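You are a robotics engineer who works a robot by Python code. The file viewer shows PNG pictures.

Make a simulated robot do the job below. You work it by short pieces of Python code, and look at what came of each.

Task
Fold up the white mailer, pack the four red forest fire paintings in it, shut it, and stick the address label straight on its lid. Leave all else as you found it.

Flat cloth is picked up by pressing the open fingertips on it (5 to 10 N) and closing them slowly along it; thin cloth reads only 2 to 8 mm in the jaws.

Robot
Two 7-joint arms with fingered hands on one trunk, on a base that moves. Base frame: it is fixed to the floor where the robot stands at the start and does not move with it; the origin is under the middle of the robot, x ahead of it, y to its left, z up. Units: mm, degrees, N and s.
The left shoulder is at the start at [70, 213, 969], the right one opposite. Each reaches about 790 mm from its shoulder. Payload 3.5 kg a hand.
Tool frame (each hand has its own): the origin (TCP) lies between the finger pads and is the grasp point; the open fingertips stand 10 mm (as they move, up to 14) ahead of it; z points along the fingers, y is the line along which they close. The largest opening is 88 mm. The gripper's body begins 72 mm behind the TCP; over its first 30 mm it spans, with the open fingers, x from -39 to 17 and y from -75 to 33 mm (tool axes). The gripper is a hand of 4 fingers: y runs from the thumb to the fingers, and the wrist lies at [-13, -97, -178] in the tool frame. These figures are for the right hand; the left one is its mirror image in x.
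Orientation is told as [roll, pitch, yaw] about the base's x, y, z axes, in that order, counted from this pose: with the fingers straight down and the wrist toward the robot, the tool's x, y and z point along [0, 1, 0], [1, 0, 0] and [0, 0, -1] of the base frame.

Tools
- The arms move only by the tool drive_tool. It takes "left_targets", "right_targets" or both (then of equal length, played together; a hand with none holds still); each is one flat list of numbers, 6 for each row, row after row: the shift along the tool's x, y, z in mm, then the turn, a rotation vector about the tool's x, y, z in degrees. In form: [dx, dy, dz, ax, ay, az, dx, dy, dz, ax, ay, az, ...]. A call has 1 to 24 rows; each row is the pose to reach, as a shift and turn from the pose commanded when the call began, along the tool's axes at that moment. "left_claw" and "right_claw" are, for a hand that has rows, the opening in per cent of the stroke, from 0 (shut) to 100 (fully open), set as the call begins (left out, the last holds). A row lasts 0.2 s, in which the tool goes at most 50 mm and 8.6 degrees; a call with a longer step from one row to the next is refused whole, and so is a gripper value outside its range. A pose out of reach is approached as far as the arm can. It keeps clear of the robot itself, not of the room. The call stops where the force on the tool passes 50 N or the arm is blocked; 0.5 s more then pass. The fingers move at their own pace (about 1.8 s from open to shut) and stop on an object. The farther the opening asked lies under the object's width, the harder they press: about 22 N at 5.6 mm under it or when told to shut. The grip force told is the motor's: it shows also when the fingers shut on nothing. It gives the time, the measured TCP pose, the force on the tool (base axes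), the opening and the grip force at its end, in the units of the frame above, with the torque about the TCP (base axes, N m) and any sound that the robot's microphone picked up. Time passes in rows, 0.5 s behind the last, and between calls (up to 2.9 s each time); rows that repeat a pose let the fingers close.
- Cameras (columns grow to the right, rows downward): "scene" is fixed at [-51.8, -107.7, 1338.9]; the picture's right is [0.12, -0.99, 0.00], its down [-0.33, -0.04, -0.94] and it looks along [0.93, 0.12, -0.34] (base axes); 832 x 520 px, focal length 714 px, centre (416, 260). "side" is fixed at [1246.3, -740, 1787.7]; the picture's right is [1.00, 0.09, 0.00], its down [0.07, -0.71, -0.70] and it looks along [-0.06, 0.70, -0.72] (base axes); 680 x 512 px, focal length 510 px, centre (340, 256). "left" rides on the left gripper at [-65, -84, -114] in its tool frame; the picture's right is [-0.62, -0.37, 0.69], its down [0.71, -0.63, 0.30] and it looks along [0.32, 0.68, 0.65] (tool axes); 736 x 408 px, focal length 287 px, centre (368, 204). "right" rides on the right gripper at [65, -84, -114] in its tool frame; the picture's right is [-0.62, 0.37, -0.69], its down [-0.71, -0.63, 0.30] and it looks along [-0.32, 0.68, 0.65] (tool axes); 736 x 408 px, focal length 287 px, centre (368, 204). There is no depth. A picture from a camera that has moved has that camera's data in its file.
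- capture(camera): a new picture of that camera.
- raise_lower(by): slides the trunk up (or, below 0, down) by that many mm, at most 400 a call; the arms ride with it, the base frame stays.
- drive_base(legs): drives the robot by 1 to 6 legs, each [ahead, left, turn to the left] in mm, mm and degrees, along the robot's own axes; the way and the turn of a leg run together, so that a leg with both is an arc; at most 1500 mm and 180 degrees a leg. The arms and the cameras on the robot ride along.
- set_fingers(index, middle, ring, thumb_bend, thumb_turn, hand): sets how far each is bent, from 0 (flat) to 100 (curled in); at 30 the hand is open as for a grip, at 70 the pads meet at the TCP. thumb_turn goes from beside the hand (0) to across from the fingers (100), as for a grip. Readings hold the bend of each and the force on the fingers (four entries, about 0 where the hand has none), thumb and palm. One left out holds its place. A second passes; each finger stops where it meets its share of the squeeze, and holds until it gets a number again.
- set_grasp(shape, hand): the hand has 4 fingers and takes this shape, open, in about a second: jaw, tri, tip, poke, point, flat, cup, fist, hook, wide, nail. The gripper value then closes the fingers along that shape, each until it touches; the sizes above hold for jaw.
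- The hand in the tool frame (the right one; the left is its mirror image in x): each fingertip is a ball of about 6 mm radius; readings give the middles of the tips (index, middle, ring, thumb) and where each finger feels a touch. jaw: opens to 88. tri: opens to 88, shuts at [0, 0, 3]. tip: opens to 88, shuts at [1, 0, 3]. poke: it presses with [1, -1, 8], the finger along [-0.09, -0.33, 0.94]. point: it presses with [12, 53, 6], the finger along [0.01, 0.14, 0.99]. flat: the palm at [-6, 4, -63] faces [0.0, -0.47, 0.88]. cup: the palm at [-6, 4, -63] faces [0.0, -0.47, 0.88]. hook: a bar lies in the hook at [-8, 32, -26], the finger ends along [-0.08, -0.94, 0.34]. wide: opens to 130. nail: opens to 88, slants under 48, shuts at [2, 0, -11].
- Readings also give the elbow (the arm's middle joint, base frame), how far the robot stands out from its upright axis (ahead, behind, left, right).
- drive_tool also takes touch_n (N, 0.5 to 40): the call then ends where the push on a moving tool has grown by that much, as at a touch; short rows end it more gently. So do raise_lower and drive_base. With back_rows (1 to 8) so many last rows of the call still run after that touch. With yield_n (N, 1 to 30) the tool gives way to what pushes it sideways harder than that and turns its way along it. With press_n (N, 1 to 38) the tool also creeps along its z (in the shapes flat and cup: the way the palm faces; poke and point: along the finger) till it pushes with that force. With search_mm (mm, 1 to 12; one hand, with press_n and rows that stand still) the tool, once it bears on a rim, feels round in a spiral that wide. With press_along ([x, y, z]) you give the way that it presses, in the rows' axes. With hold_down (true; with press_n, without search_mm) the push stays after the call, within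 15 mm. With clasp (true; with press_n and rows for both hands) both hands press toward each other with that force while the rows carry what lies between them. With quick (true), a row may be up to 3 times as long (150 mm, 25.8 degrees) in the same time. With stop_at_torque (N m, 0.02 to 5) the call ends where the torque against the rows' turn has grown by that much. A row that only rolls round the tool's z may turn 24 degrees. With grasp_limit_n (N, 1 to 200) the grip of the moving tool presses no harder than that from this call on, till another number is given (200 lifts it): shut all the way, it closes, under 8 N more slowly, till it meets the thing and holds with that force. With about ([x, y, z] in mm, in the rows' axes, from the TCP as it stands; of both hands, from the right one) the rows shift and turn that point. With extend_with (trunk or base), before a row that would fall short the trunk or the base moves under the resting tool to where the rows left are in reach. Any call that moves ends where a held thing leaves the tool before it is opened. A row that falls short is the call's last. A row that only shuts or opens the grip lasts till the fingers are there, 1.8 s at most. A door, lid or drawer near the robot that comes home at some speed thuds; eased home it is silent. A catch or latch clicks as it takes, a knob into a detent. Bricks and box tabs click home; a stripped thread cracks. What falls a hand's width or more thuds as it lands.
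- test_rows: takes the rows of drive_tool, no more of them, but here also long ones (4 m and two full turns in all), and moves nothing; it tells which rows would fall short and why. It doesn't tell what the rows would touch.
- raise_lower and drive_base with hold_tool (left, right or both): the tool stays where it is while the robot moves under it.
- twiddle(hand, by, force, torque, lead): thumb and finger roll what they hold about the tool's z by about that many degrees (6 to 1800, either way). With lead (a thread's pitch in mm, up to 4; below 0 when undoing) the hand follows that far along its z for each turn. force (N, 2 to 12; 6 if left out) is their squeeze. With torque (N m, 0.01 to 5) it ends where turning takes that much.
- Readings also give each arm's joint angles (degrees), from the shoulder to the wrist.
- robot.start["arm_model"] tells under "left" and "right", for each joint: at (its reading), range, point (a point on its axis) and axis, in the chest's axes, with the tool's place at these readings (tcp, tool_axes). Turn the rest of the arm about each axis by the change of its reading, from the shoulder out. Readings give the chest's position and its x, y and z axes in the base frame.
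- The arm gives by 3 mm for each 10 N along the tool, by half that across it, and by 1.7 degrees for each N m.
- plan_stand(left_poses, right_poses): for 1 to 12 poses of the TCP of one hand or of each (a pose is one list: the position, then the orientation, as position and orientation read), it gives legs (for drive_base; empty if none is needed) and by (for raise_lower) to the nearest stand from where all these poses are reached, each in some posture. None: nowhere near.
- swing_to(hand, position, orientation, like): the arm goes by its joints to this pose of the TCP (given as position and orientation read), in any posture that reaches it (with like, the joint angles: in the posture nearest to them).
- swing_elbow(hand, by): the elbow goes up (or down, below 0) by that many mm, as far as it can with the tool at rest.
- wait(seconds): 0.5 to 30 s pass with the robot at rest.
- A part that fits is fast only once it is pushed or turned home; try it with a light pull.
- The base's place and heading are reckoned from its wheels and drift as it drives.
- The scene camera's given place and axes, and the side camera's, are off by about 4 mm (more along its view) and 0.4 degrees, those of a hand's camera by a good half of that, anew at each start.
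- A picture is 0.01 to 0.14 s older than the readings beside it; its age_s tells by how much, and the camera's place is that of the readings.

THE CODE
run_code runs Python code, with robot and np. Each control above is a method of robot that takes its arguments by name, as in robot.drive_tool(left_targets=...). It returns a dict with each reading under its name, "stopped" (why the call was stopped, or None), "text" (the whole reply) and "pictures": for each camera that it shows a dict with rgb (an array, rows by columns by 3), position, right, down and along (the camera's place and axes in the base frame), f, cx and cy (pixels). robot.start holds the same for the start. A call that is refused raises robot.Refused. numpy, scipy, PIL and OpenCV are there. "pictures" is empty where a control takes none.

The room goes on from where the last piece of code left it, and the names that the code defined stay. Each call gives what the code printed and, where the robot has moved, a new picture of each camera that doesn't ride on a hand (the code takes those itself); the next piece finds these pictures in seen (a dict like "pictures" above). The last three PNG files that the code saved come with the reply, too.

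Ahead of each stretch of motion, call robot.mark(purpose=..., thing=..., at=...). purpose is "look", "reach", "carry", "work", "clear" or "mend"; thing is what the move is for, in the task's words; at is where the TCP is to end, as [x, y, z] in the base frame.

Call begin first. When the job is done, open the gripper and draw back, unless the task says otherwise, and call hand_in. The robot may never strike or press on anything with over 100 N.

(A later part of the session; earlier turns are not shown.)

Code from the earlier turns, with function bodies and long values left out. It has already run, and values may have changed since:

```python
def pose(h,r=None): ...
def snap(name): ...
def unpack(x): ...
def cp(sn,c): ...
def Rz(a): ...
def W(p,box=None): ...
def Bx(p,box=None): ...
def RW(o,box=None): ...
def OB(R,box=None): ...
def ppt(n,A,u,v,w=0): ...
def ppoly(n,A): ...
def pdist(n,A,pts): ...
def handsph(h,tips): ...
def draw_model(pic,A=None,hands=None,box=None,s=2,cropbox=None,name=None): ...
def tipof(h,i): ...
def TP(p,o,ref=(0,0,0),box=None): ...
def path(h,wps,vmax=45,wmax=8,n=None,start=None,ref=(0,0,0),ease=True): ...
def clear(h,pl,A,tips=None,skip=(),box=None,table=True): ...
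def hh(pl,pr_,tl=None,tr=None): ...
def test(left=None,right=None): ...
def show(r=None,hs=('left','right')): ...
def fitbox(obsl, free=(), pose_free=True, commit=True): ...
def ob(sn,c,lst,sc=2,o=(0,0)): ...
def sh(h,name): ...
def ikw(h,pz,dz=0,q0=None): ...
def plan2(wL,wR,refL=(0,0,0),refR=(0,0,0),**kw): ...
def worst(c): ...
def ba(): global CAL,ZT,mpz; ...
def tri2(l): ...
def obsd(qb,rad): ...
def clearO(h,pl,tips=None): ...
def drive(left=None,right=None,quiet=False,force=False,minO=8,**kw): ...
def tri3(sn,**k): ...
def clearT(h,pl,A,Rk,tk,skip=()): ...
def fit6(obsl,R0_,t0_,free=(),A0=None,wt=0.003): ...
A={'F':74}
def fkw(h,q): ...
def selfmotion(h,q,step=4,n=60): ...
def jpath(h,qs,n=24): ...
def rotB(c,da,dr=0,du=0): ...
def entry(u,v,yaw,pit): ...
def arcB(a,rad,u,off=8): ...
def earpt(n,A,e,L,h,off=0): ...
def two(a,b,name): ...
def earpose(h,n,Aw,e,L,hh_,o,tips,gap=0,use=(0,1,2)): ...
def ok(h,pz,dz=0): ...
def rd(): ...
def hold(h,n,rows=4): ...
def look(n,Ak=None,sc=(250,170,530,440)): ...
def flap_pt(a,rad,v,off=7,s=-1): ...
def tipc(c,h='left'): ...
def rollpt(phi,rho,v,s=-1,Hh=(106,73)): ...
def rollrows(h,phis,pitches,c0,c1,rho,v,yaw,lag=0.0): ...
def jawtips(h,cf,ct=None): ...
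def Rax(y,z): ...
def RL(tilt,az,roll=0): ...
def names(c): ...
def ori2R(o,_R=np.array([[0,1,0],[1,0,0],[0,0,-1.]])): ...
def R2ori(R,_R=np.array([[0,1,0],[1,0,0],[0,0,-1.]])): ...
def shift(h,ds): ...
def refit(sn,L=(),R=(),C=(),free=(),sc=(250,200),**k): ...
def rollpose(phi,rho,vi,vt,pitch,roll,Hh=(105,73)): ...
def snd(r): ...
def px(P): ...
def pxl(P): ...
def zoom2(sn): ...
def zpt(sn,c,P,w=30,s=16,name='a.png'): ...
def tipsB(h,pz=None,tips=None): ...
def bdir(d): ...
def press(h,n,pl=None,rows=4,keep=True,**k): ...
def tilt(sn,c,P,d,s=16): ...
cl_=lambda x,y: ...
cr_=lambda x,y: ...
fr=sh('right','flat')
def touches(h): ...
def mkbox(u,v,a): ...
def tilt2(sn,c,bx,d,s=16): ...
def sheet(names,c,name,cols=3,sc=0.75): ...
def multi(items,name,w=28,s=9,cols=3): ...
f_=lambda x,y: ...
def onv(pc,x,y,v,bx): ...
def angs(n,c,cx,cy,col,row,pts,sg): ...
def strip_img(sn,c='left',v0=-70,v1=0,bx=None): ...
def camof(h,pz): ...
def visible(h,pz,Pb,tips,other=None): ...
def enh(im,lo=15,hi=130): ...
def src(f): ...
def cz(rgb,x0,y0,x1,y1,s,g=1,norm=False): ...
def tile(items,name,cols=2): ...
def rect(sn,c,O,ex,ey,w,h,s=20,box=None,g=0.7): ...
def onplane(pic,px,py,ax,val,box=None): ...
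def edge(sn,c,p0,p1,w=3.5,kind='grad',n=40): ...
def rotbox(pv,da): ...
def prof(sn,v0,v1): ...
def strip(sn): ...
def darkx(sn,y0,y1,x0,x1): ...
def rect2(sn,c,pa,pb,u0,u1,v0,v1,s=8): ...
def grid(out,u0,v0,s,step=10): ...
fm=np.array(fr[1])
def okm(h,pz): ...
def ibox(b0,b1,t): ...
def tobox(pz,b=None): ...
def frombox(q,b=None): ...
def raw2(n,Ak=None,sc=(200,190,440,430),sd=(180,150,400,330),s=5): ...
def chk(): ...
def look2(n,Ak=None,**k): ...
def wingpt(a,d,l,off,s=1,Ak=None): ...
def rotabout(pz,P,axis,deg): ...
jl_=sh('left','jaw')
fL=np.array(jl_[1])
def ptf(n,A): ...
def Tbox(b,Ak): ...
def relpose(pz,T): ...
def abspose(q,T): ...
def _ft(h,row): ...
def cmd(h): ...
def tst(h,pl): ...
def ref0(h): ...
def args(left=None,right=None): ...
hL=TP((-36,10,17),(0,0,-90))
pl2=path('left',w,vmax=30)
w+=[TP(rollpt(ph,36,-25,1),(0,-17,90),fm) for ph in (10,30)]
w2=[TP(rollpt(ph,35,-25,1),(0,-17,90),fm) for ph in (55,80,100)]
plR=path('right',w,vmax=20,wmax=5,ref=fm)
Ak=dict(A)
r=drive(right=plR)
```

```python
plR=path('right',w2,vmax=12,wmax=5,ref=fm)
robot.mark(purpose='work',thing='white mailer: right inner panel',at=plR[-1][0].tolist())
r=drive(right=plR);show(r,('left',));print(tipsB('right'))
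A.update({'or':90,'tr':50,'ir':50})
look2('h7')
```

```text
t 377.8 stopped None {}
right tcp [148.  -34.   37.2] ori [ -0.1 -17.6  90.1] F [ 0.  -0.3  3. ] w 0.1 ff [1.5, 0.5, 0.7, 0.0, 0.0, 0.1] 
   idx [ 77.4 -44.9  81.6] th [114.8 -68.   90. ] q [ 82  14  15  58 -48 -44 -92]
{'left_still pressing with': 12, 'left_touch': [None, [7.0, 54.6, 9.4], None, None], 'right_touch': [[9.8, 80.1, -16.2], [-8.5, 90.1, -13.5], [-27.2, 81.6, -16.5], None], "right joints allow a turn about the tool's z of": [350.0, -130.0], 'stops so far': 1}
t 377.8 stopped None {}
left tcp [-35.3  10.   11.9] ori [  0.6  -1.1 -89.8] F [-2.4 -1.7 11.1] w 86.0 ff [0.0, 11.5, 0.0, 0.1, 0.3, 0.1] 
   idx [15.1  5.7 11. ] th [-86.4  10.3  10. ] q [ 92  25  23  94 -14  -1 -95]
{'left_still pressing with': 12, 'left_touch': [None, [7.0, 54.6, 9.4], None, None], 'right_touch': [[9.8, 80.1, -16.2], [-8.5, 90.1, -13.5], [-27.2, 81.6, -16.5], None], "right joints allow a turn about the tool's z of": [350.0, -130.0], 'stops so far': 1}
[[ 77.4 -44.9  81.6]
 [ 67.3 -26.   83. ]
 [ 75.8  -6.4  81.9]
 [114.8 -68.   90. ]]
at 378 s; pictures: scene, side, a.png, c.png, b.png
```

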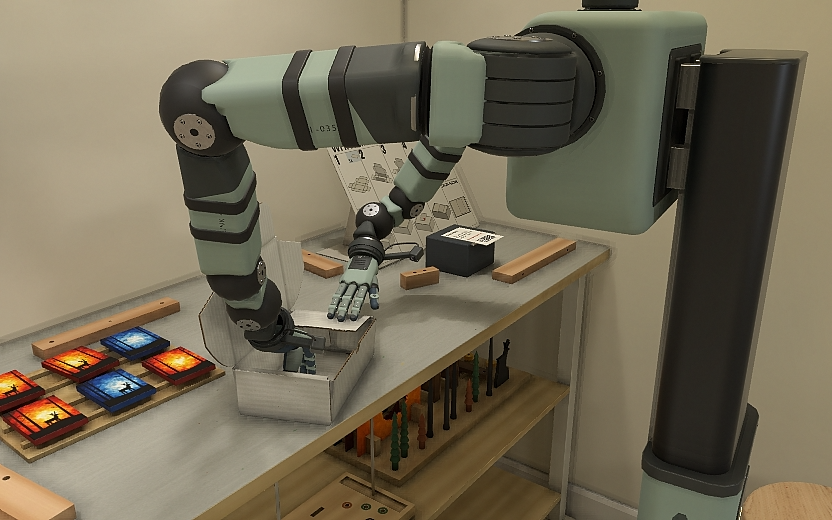

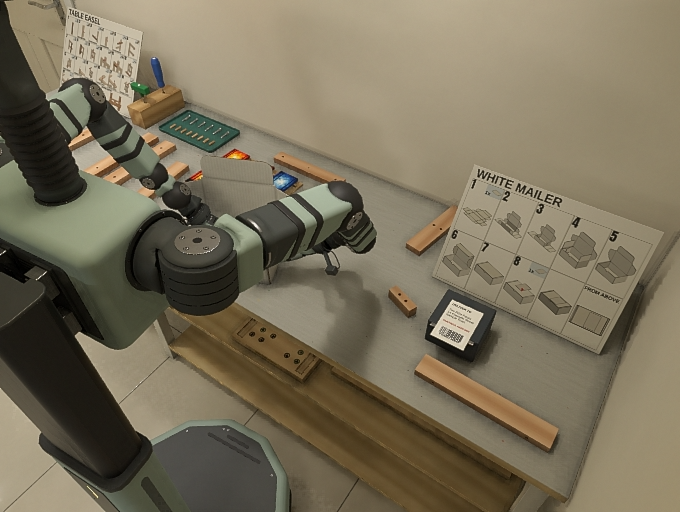

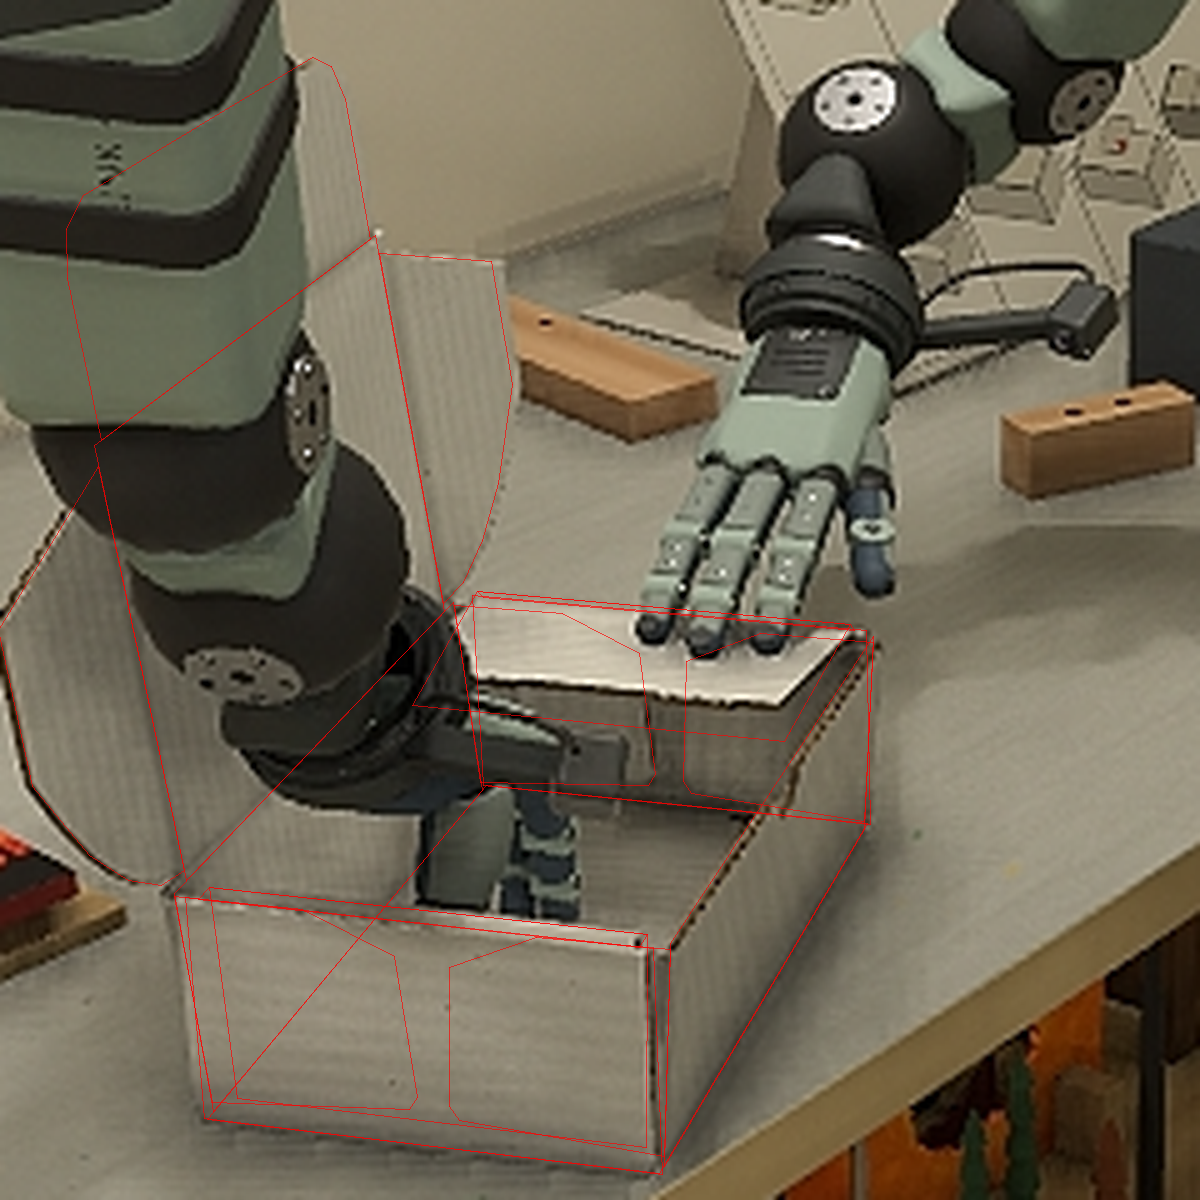

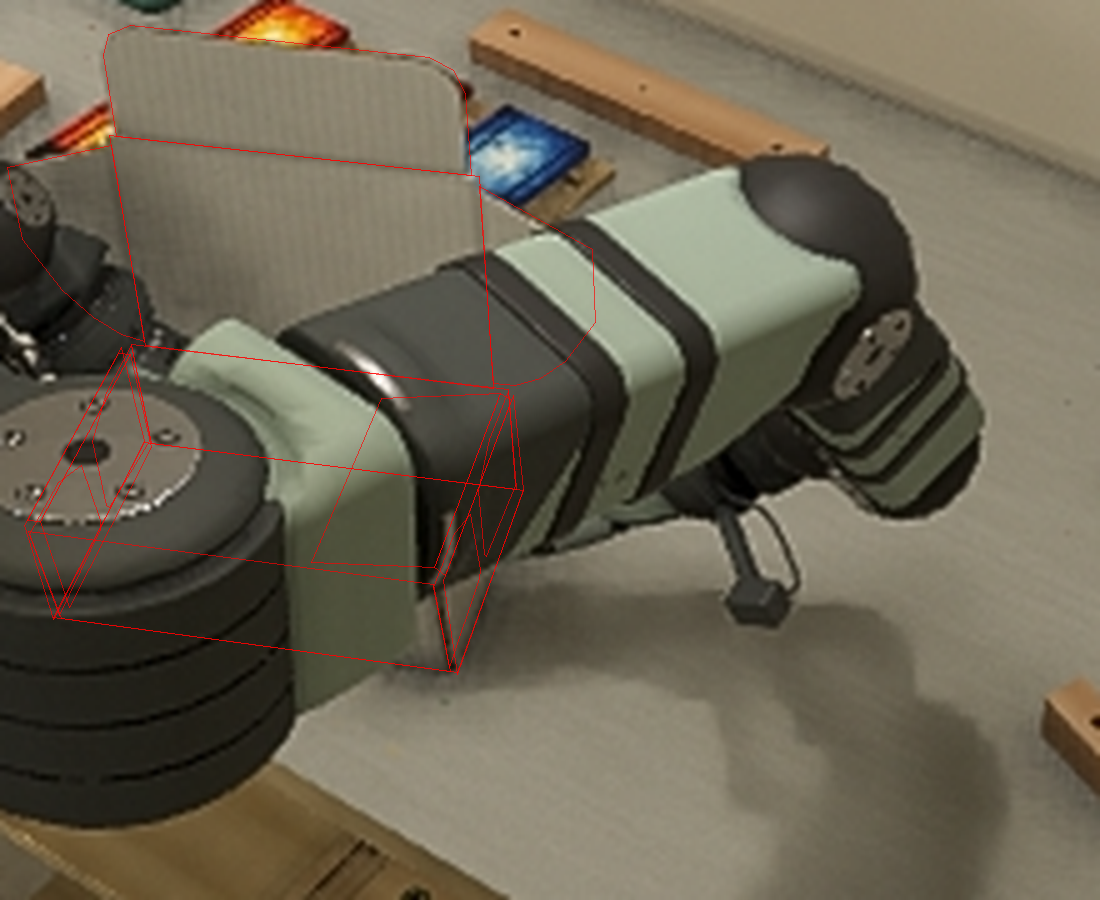

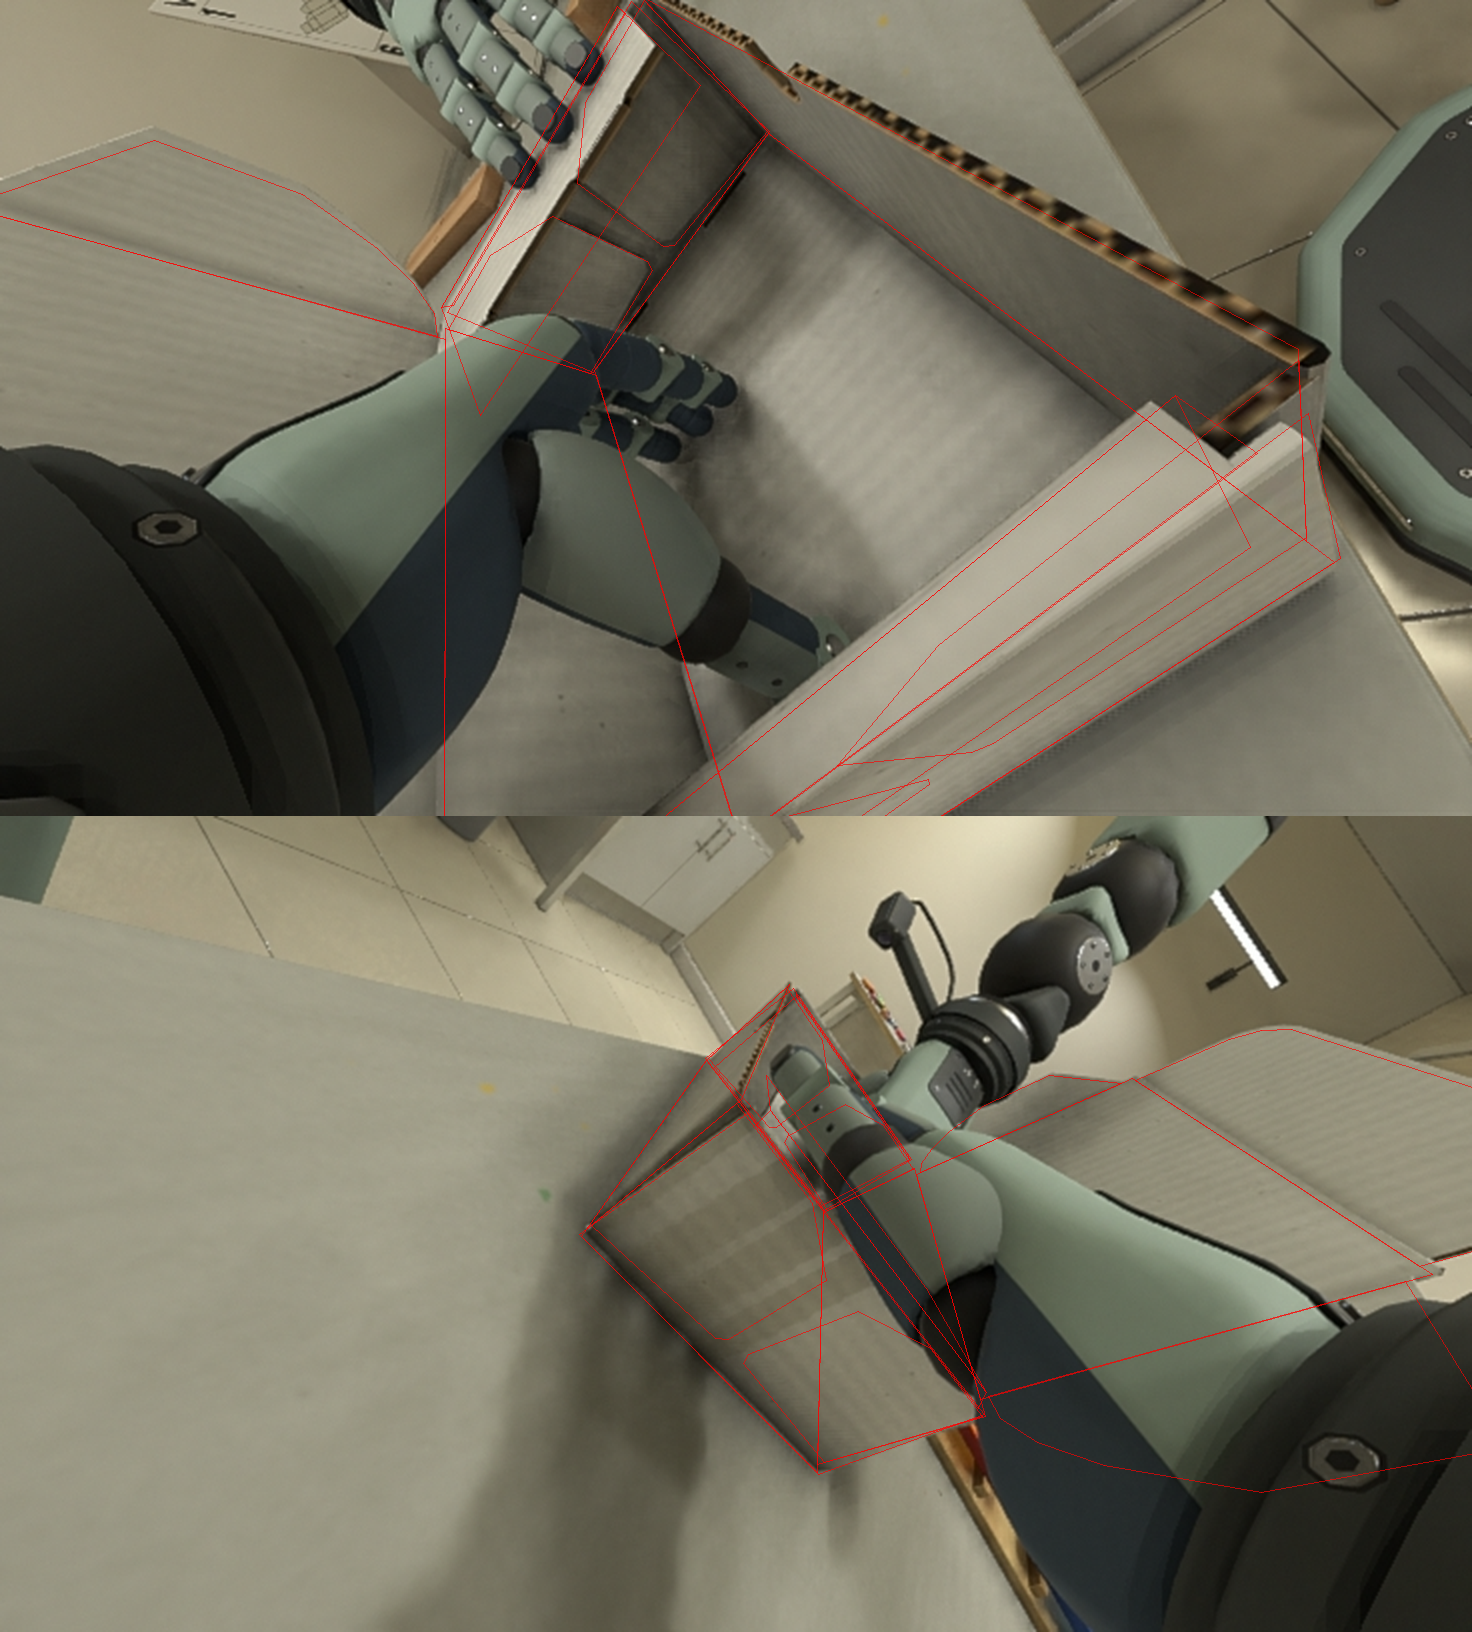

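```python
robot.mark(purpose='work',thing='white mailer: hold the right wall',at=W((148,-34,30)).tolist())
r=press('right',6,rows=5);show(r);print(tipsB('right'))
look2('h8')
print({k:v for k,v in r.items() if 'elbow' in k})
```

```text
t 379.4 stopped None {}
left tcp [-34.9   9.8  11.7] ori [  0.5  -1.3 -89.8] F [-2.5 -1.1 11.9] w 79.1 ff [0.0, 12.3, 0.0, 0.0, 0.3, 0.0] 
   idx [15.5  5.5 11. ] th [-84.2   9.4   9. ] q [ 92  25  23  94 -15  -1 -95]
right tcp [147.8 -35.8  32.4] ori [ -0.3 -17.7  90.2] F [-0.2  0.5  3.6] w 0.1 ff [0.3, 0.8, 1.8, 0.1, 0.1, 0.0] 
   idx [ 76.8 -46.1  75.9] th [114.8 -69.9  85.2] q [ 81  14  15  57 -48 -45 -92]
{'left_mean force': [-2.29, -0.86, 11.71], 'left_still pressing with': 12, 'left_touch': [None, [6.8, 53.6, 9.4], None, [0.8, -49.9, 6.9]], 'right_mean force': [-0.1, 0.24, 3.02], 'right_still pressing with': 6, 'right_touch': [[9.9, 78.7, -15.4], [-9.0, 87.2, -12.3], [-27.0, 79.8, -15.6], None], "right joints allow a turn about the tool's z of": [220.0, -130.0], 'stops so far': 1}
[[ 76.8 -46.1  75.9]
 [ 67.4 -27.2  74.5]
 [ 76.7 -10.   75.2]
 [114.8 -69.9  85.2]]
{'left_elbow': [641.0, 178.1, 1247.9], 'right_elbow': [1181.4, -76.4, 1193.3]}
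at 379 s; pictures: scene, side, a.png, c.png, b.png
```

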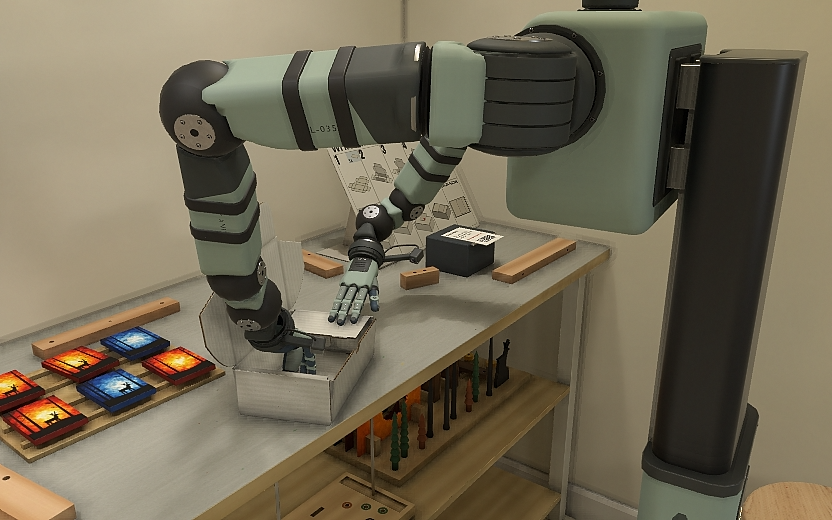

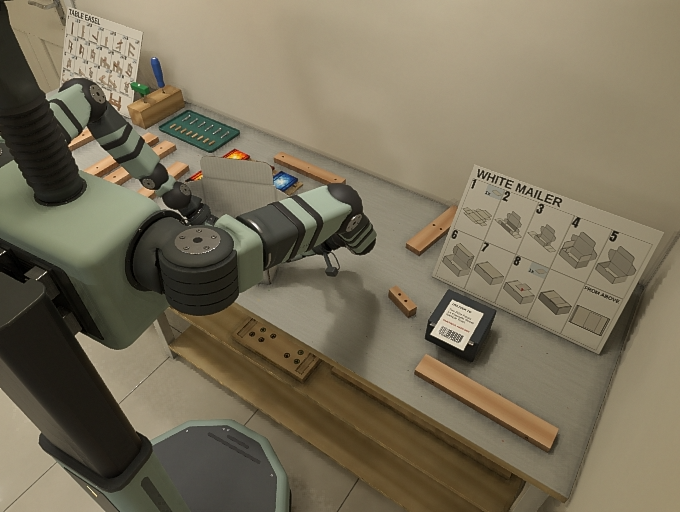

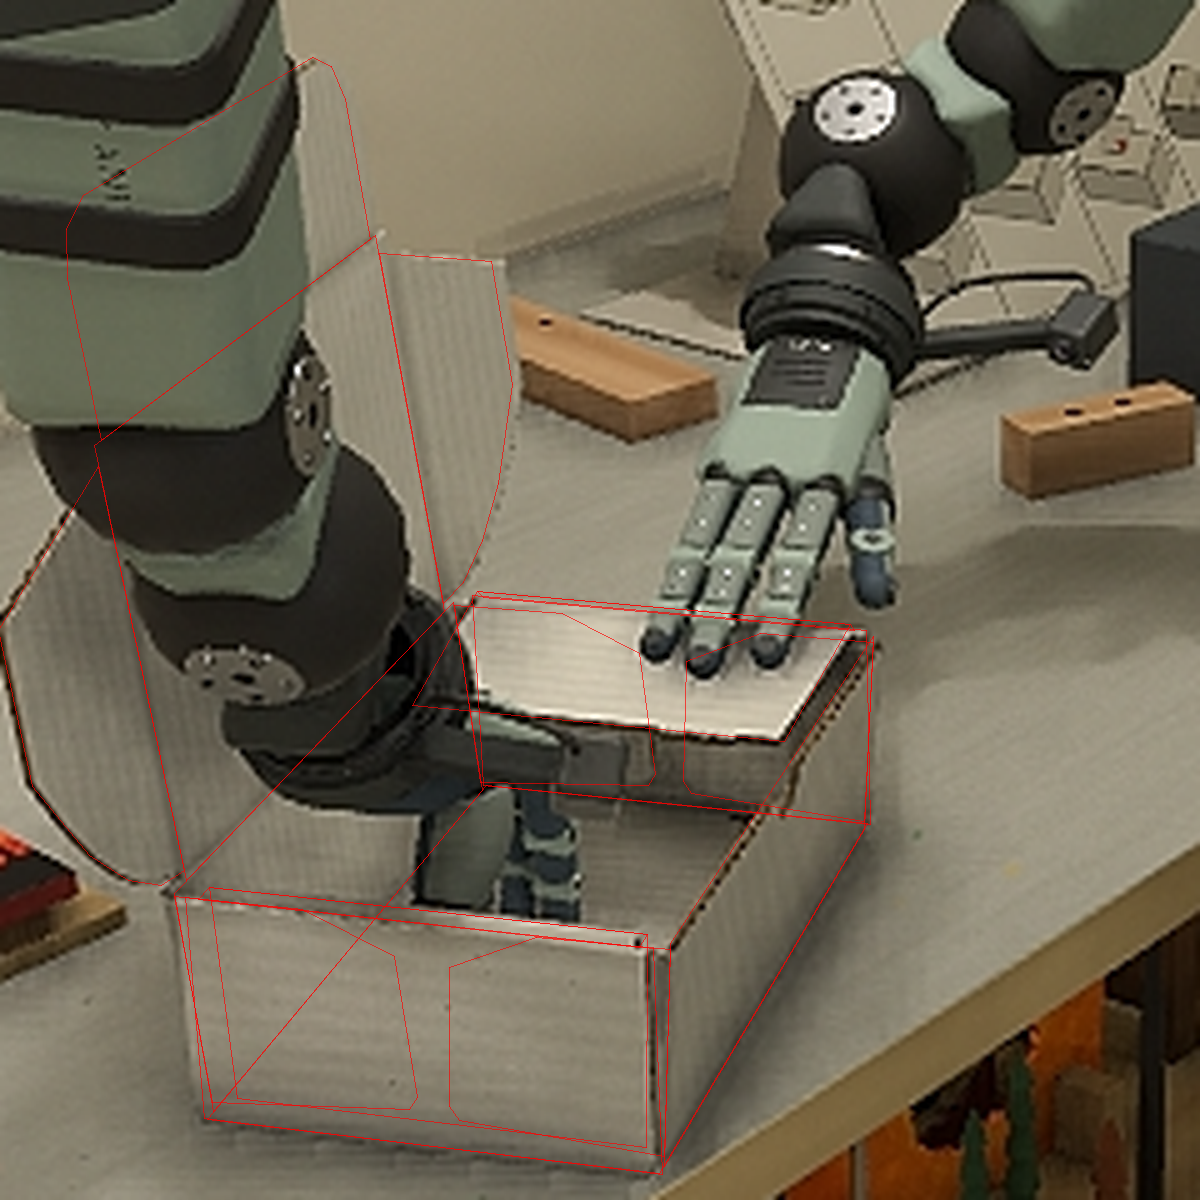

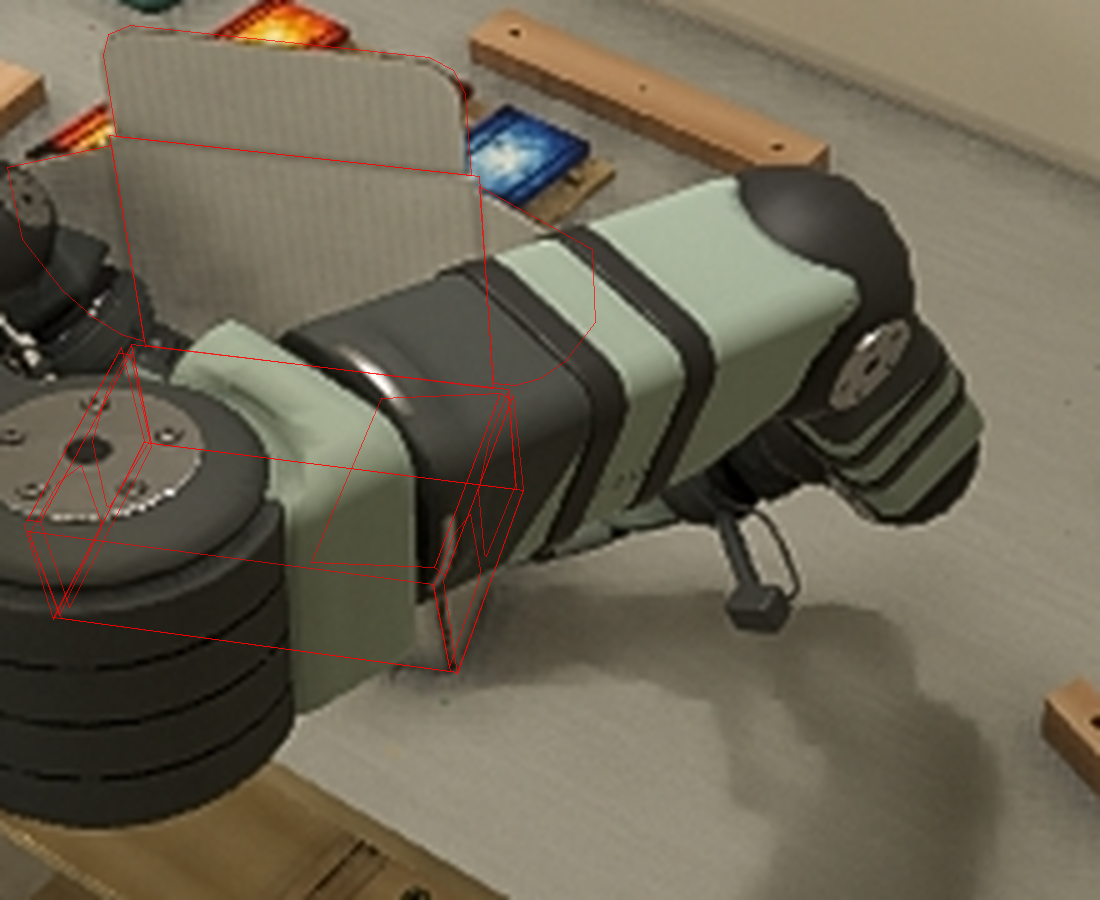

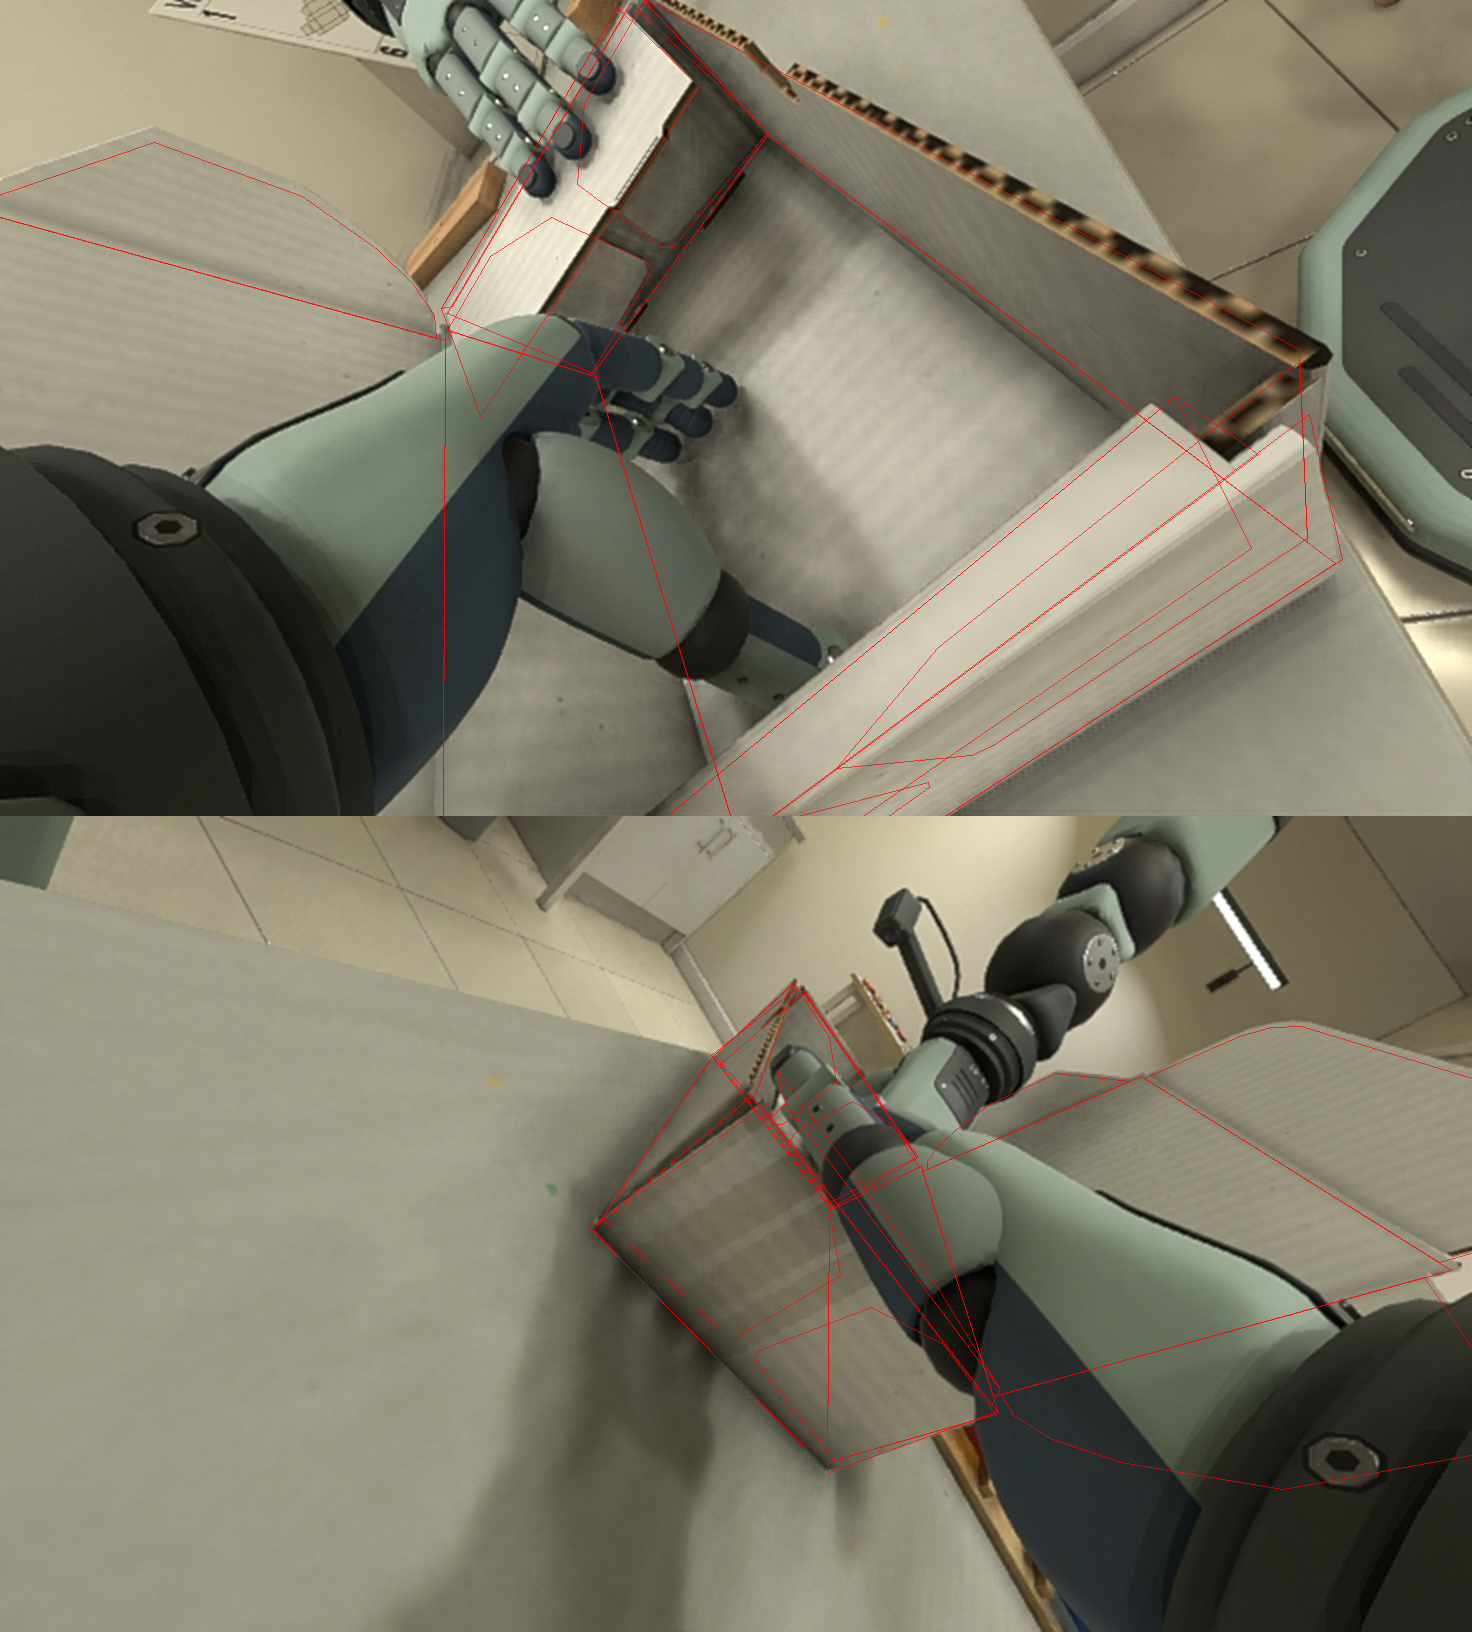

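```python
print(Bx(np.array(r['left_elbow'])),Bx(pose('left')[0]+pose('left')[1]@np.array([13,-97,-178.])))
vm=30
def arcpt(phi,rho,v):
    Hu=106-4*np.clip((phi-100)/80,0,1)
    return rollpt(phi,rho,v,1,Hh=(Hu,73))
wA=[TP((14,20,40),(0,-2,-90),fL),TP((18,24,80),(0,-5,-90),fL),TP((38,vm,94),(0,-7,-90),fL),TP((55,vm,84),(0,-7,-90),fL)]
wB=[TP(arcpt(ph,48,vm),(0,-7,-90),fL) for ph in (105,125,145,160)]
wC=[TP((91,vm,25.5),(0,-7,-90),fL)]
As=[]
for ph in (100,105,105,105,105,125,145,160,174):
    Ak=dict(A);Ak['tr']=Ak['ir']=ph/2;As.append(Ak)
al=wA+wB+wC
for x,c1,c2,c3 in zip(al,clear('left',al,As,jl_),clear('left',al,As,jl_,skip=('idx','mid','ring','idxT','midT','ringT')),hh(al,[pose('right')],tl=jl_)): print(tipsB('left',x,jl_)[1].round(),c1,c2,c3,ok('left',x))
```

```text
[-263.4  -13.5  447.7] [-135.9   20.9  187.5]
[14. 20. 40.] (9, 'th', 'il') (9, 'th', 'il') (57, 'idx', 'midT') ([98, 23, 18, 98, -18, -1, -92], 0, 46)
[18. 24. 80.] (13, 'thT', 'il') (13, 'thT', 'il') (51, 'idxT', 'ringT') ([104, 26, 18, 102, -18, -3, -92], 0, 42)
[38. 30. 94.] (13, 'ring0', 'lid') (13, 'ring0', 'lid') (40, 'idxT', 'ringT') ([104, 26, 21, 101, -18, -4, -91], 0, 43)
[55. 30. 84.] (12, 'ring0', 'lid') (12, 'ring0', 'lid') (25, 'idxT', 'ringT') ([101, 24, 23, 99, -17, -3, -89], 0, 45)
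[58. 30. 67.] (-2, 'midT', 'ir') (10, 'ring0', 'lid') (22, 'idxT', 'ringT') ([98, 23, 23, 96, -18, -3, -90], 0, 46)
[61. 30. 51.] (-2, 'midT', 'ir') (8, 'ring0', 'lid') (22, 'idx', 'ringT') ([95, 21, 24, 93, -19, -3, -90], 0, 44)
[70. 30. 38.] (-1, 'midT', 'ir') (6, 'ring0', 'lid') (20, 'idx', 'ringT') ([92, 20, 25, 89, -18, -3, -90], 0, 43)
[80. 30. 30.] (0, 'midT', 'ir') (5, 'ring0', 'lid') (17, 'idx', 'ringT') ([90, 19, 26, 87, -18, -3, -89], 0, 42)
[91. 30. 26.] (-1, 'midT', 'ir') (5, 'ring0', 'lid') (15, 'idx', 'ringT') ([89, 17, 28, 85, -16, -3, -89], 0, 40)
at 379 s; pictures: none, as the robot has not moved
```

```python
vm=28
wA=[TP((13,20,40),(0,-2,-90),fL),TP((17,24,80),(0,-5,-90),fL),TP((38,vm,92),(0,-7,-90),fL),TP((55,vm,82),(0,-7,-90),fL)]
wB=[TP(arcpt(ph,48,vm),(0,-7,-90),fL) for ph in (105,125,145,160)]
wC=[TP((90,vm,25.5),(0,-7,-90),fL)]
p1=path('left',wA,vmax=25,ref=fL,ease=False);p2=path('left',wB+wC,vmax=11,ref=fL,start=wA[-1],ease=False)
print(len(p1),len(p2))
robot.mark(purpose='work',thing='white mailer: right inner panel',at=wC[-1][0].tolist())
r=drive(left=p1+p2);show(r,('right',));print(tipsB('left'),tipsB('right'),r.get('heard'))
A.update(tr=86,ir=86)
look2('h9')
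```

```text
5 7
t 382.5 stopped None {}
left tcp [39.8 21.  22.6] ori [  0.   -7.  -90.3] F [-0.6  0.5  1. ] w 80.2 ff [0.0, 0.6, 0.1, 0.0, 0.0, 0.0] 
   idx [89.1 15.6 26.7] th [-9.  21.  15.1] q [ 90  19  29  87 -15  -3 -90]
{'left_touch': [None, [7.2, 58.4, -5.9], None, None], 'right_still pressing with': 6, 'right_touch': [None, None, None, [32.4, 41.8, -38.6]], "left joints allow a turn about the tool's z of": [180.0, -160.0], 'stops so far': 1}
t 382.5 stopped None {}
right tcp [149.8 -34.6  22.5] ori [  0.  -17.1  90.2] F [ 0.9 -1.5  3.1] w 80.6 ff [0.0, 0.0, 0.0, 0.0, 3.0, 0.1] 
   idx [ 78.5 -45.   66.9] th [115.1 -69.4  75.8] q [ 80  13  15  56 -48 -45 -92]
{'left_touch': [None, [7.2, 58.4, -5.9], None, None], 'right_still pressing with': 6, 'right_touch': [None, None, None, [32.4, 41.8, -38.6]], "left joints allow a turn about the tool's z of": [180.0, -160.0], 'stops so far': 1}
[[89.1 15.6 26.7]
 [90.8 29.2 25. ]
 [89.7 43.9 28.4]
 [-9.  21.  15.1]] [[ 78.5 -45.   66.9]
 [ 69.2 -24.4  64.6]
 [ 77.8  -7.3  65.3]
 [115.1 -69.4  75.8]] None
at 383 s; pictures: scene, side, a.png, c.png, b.png
```

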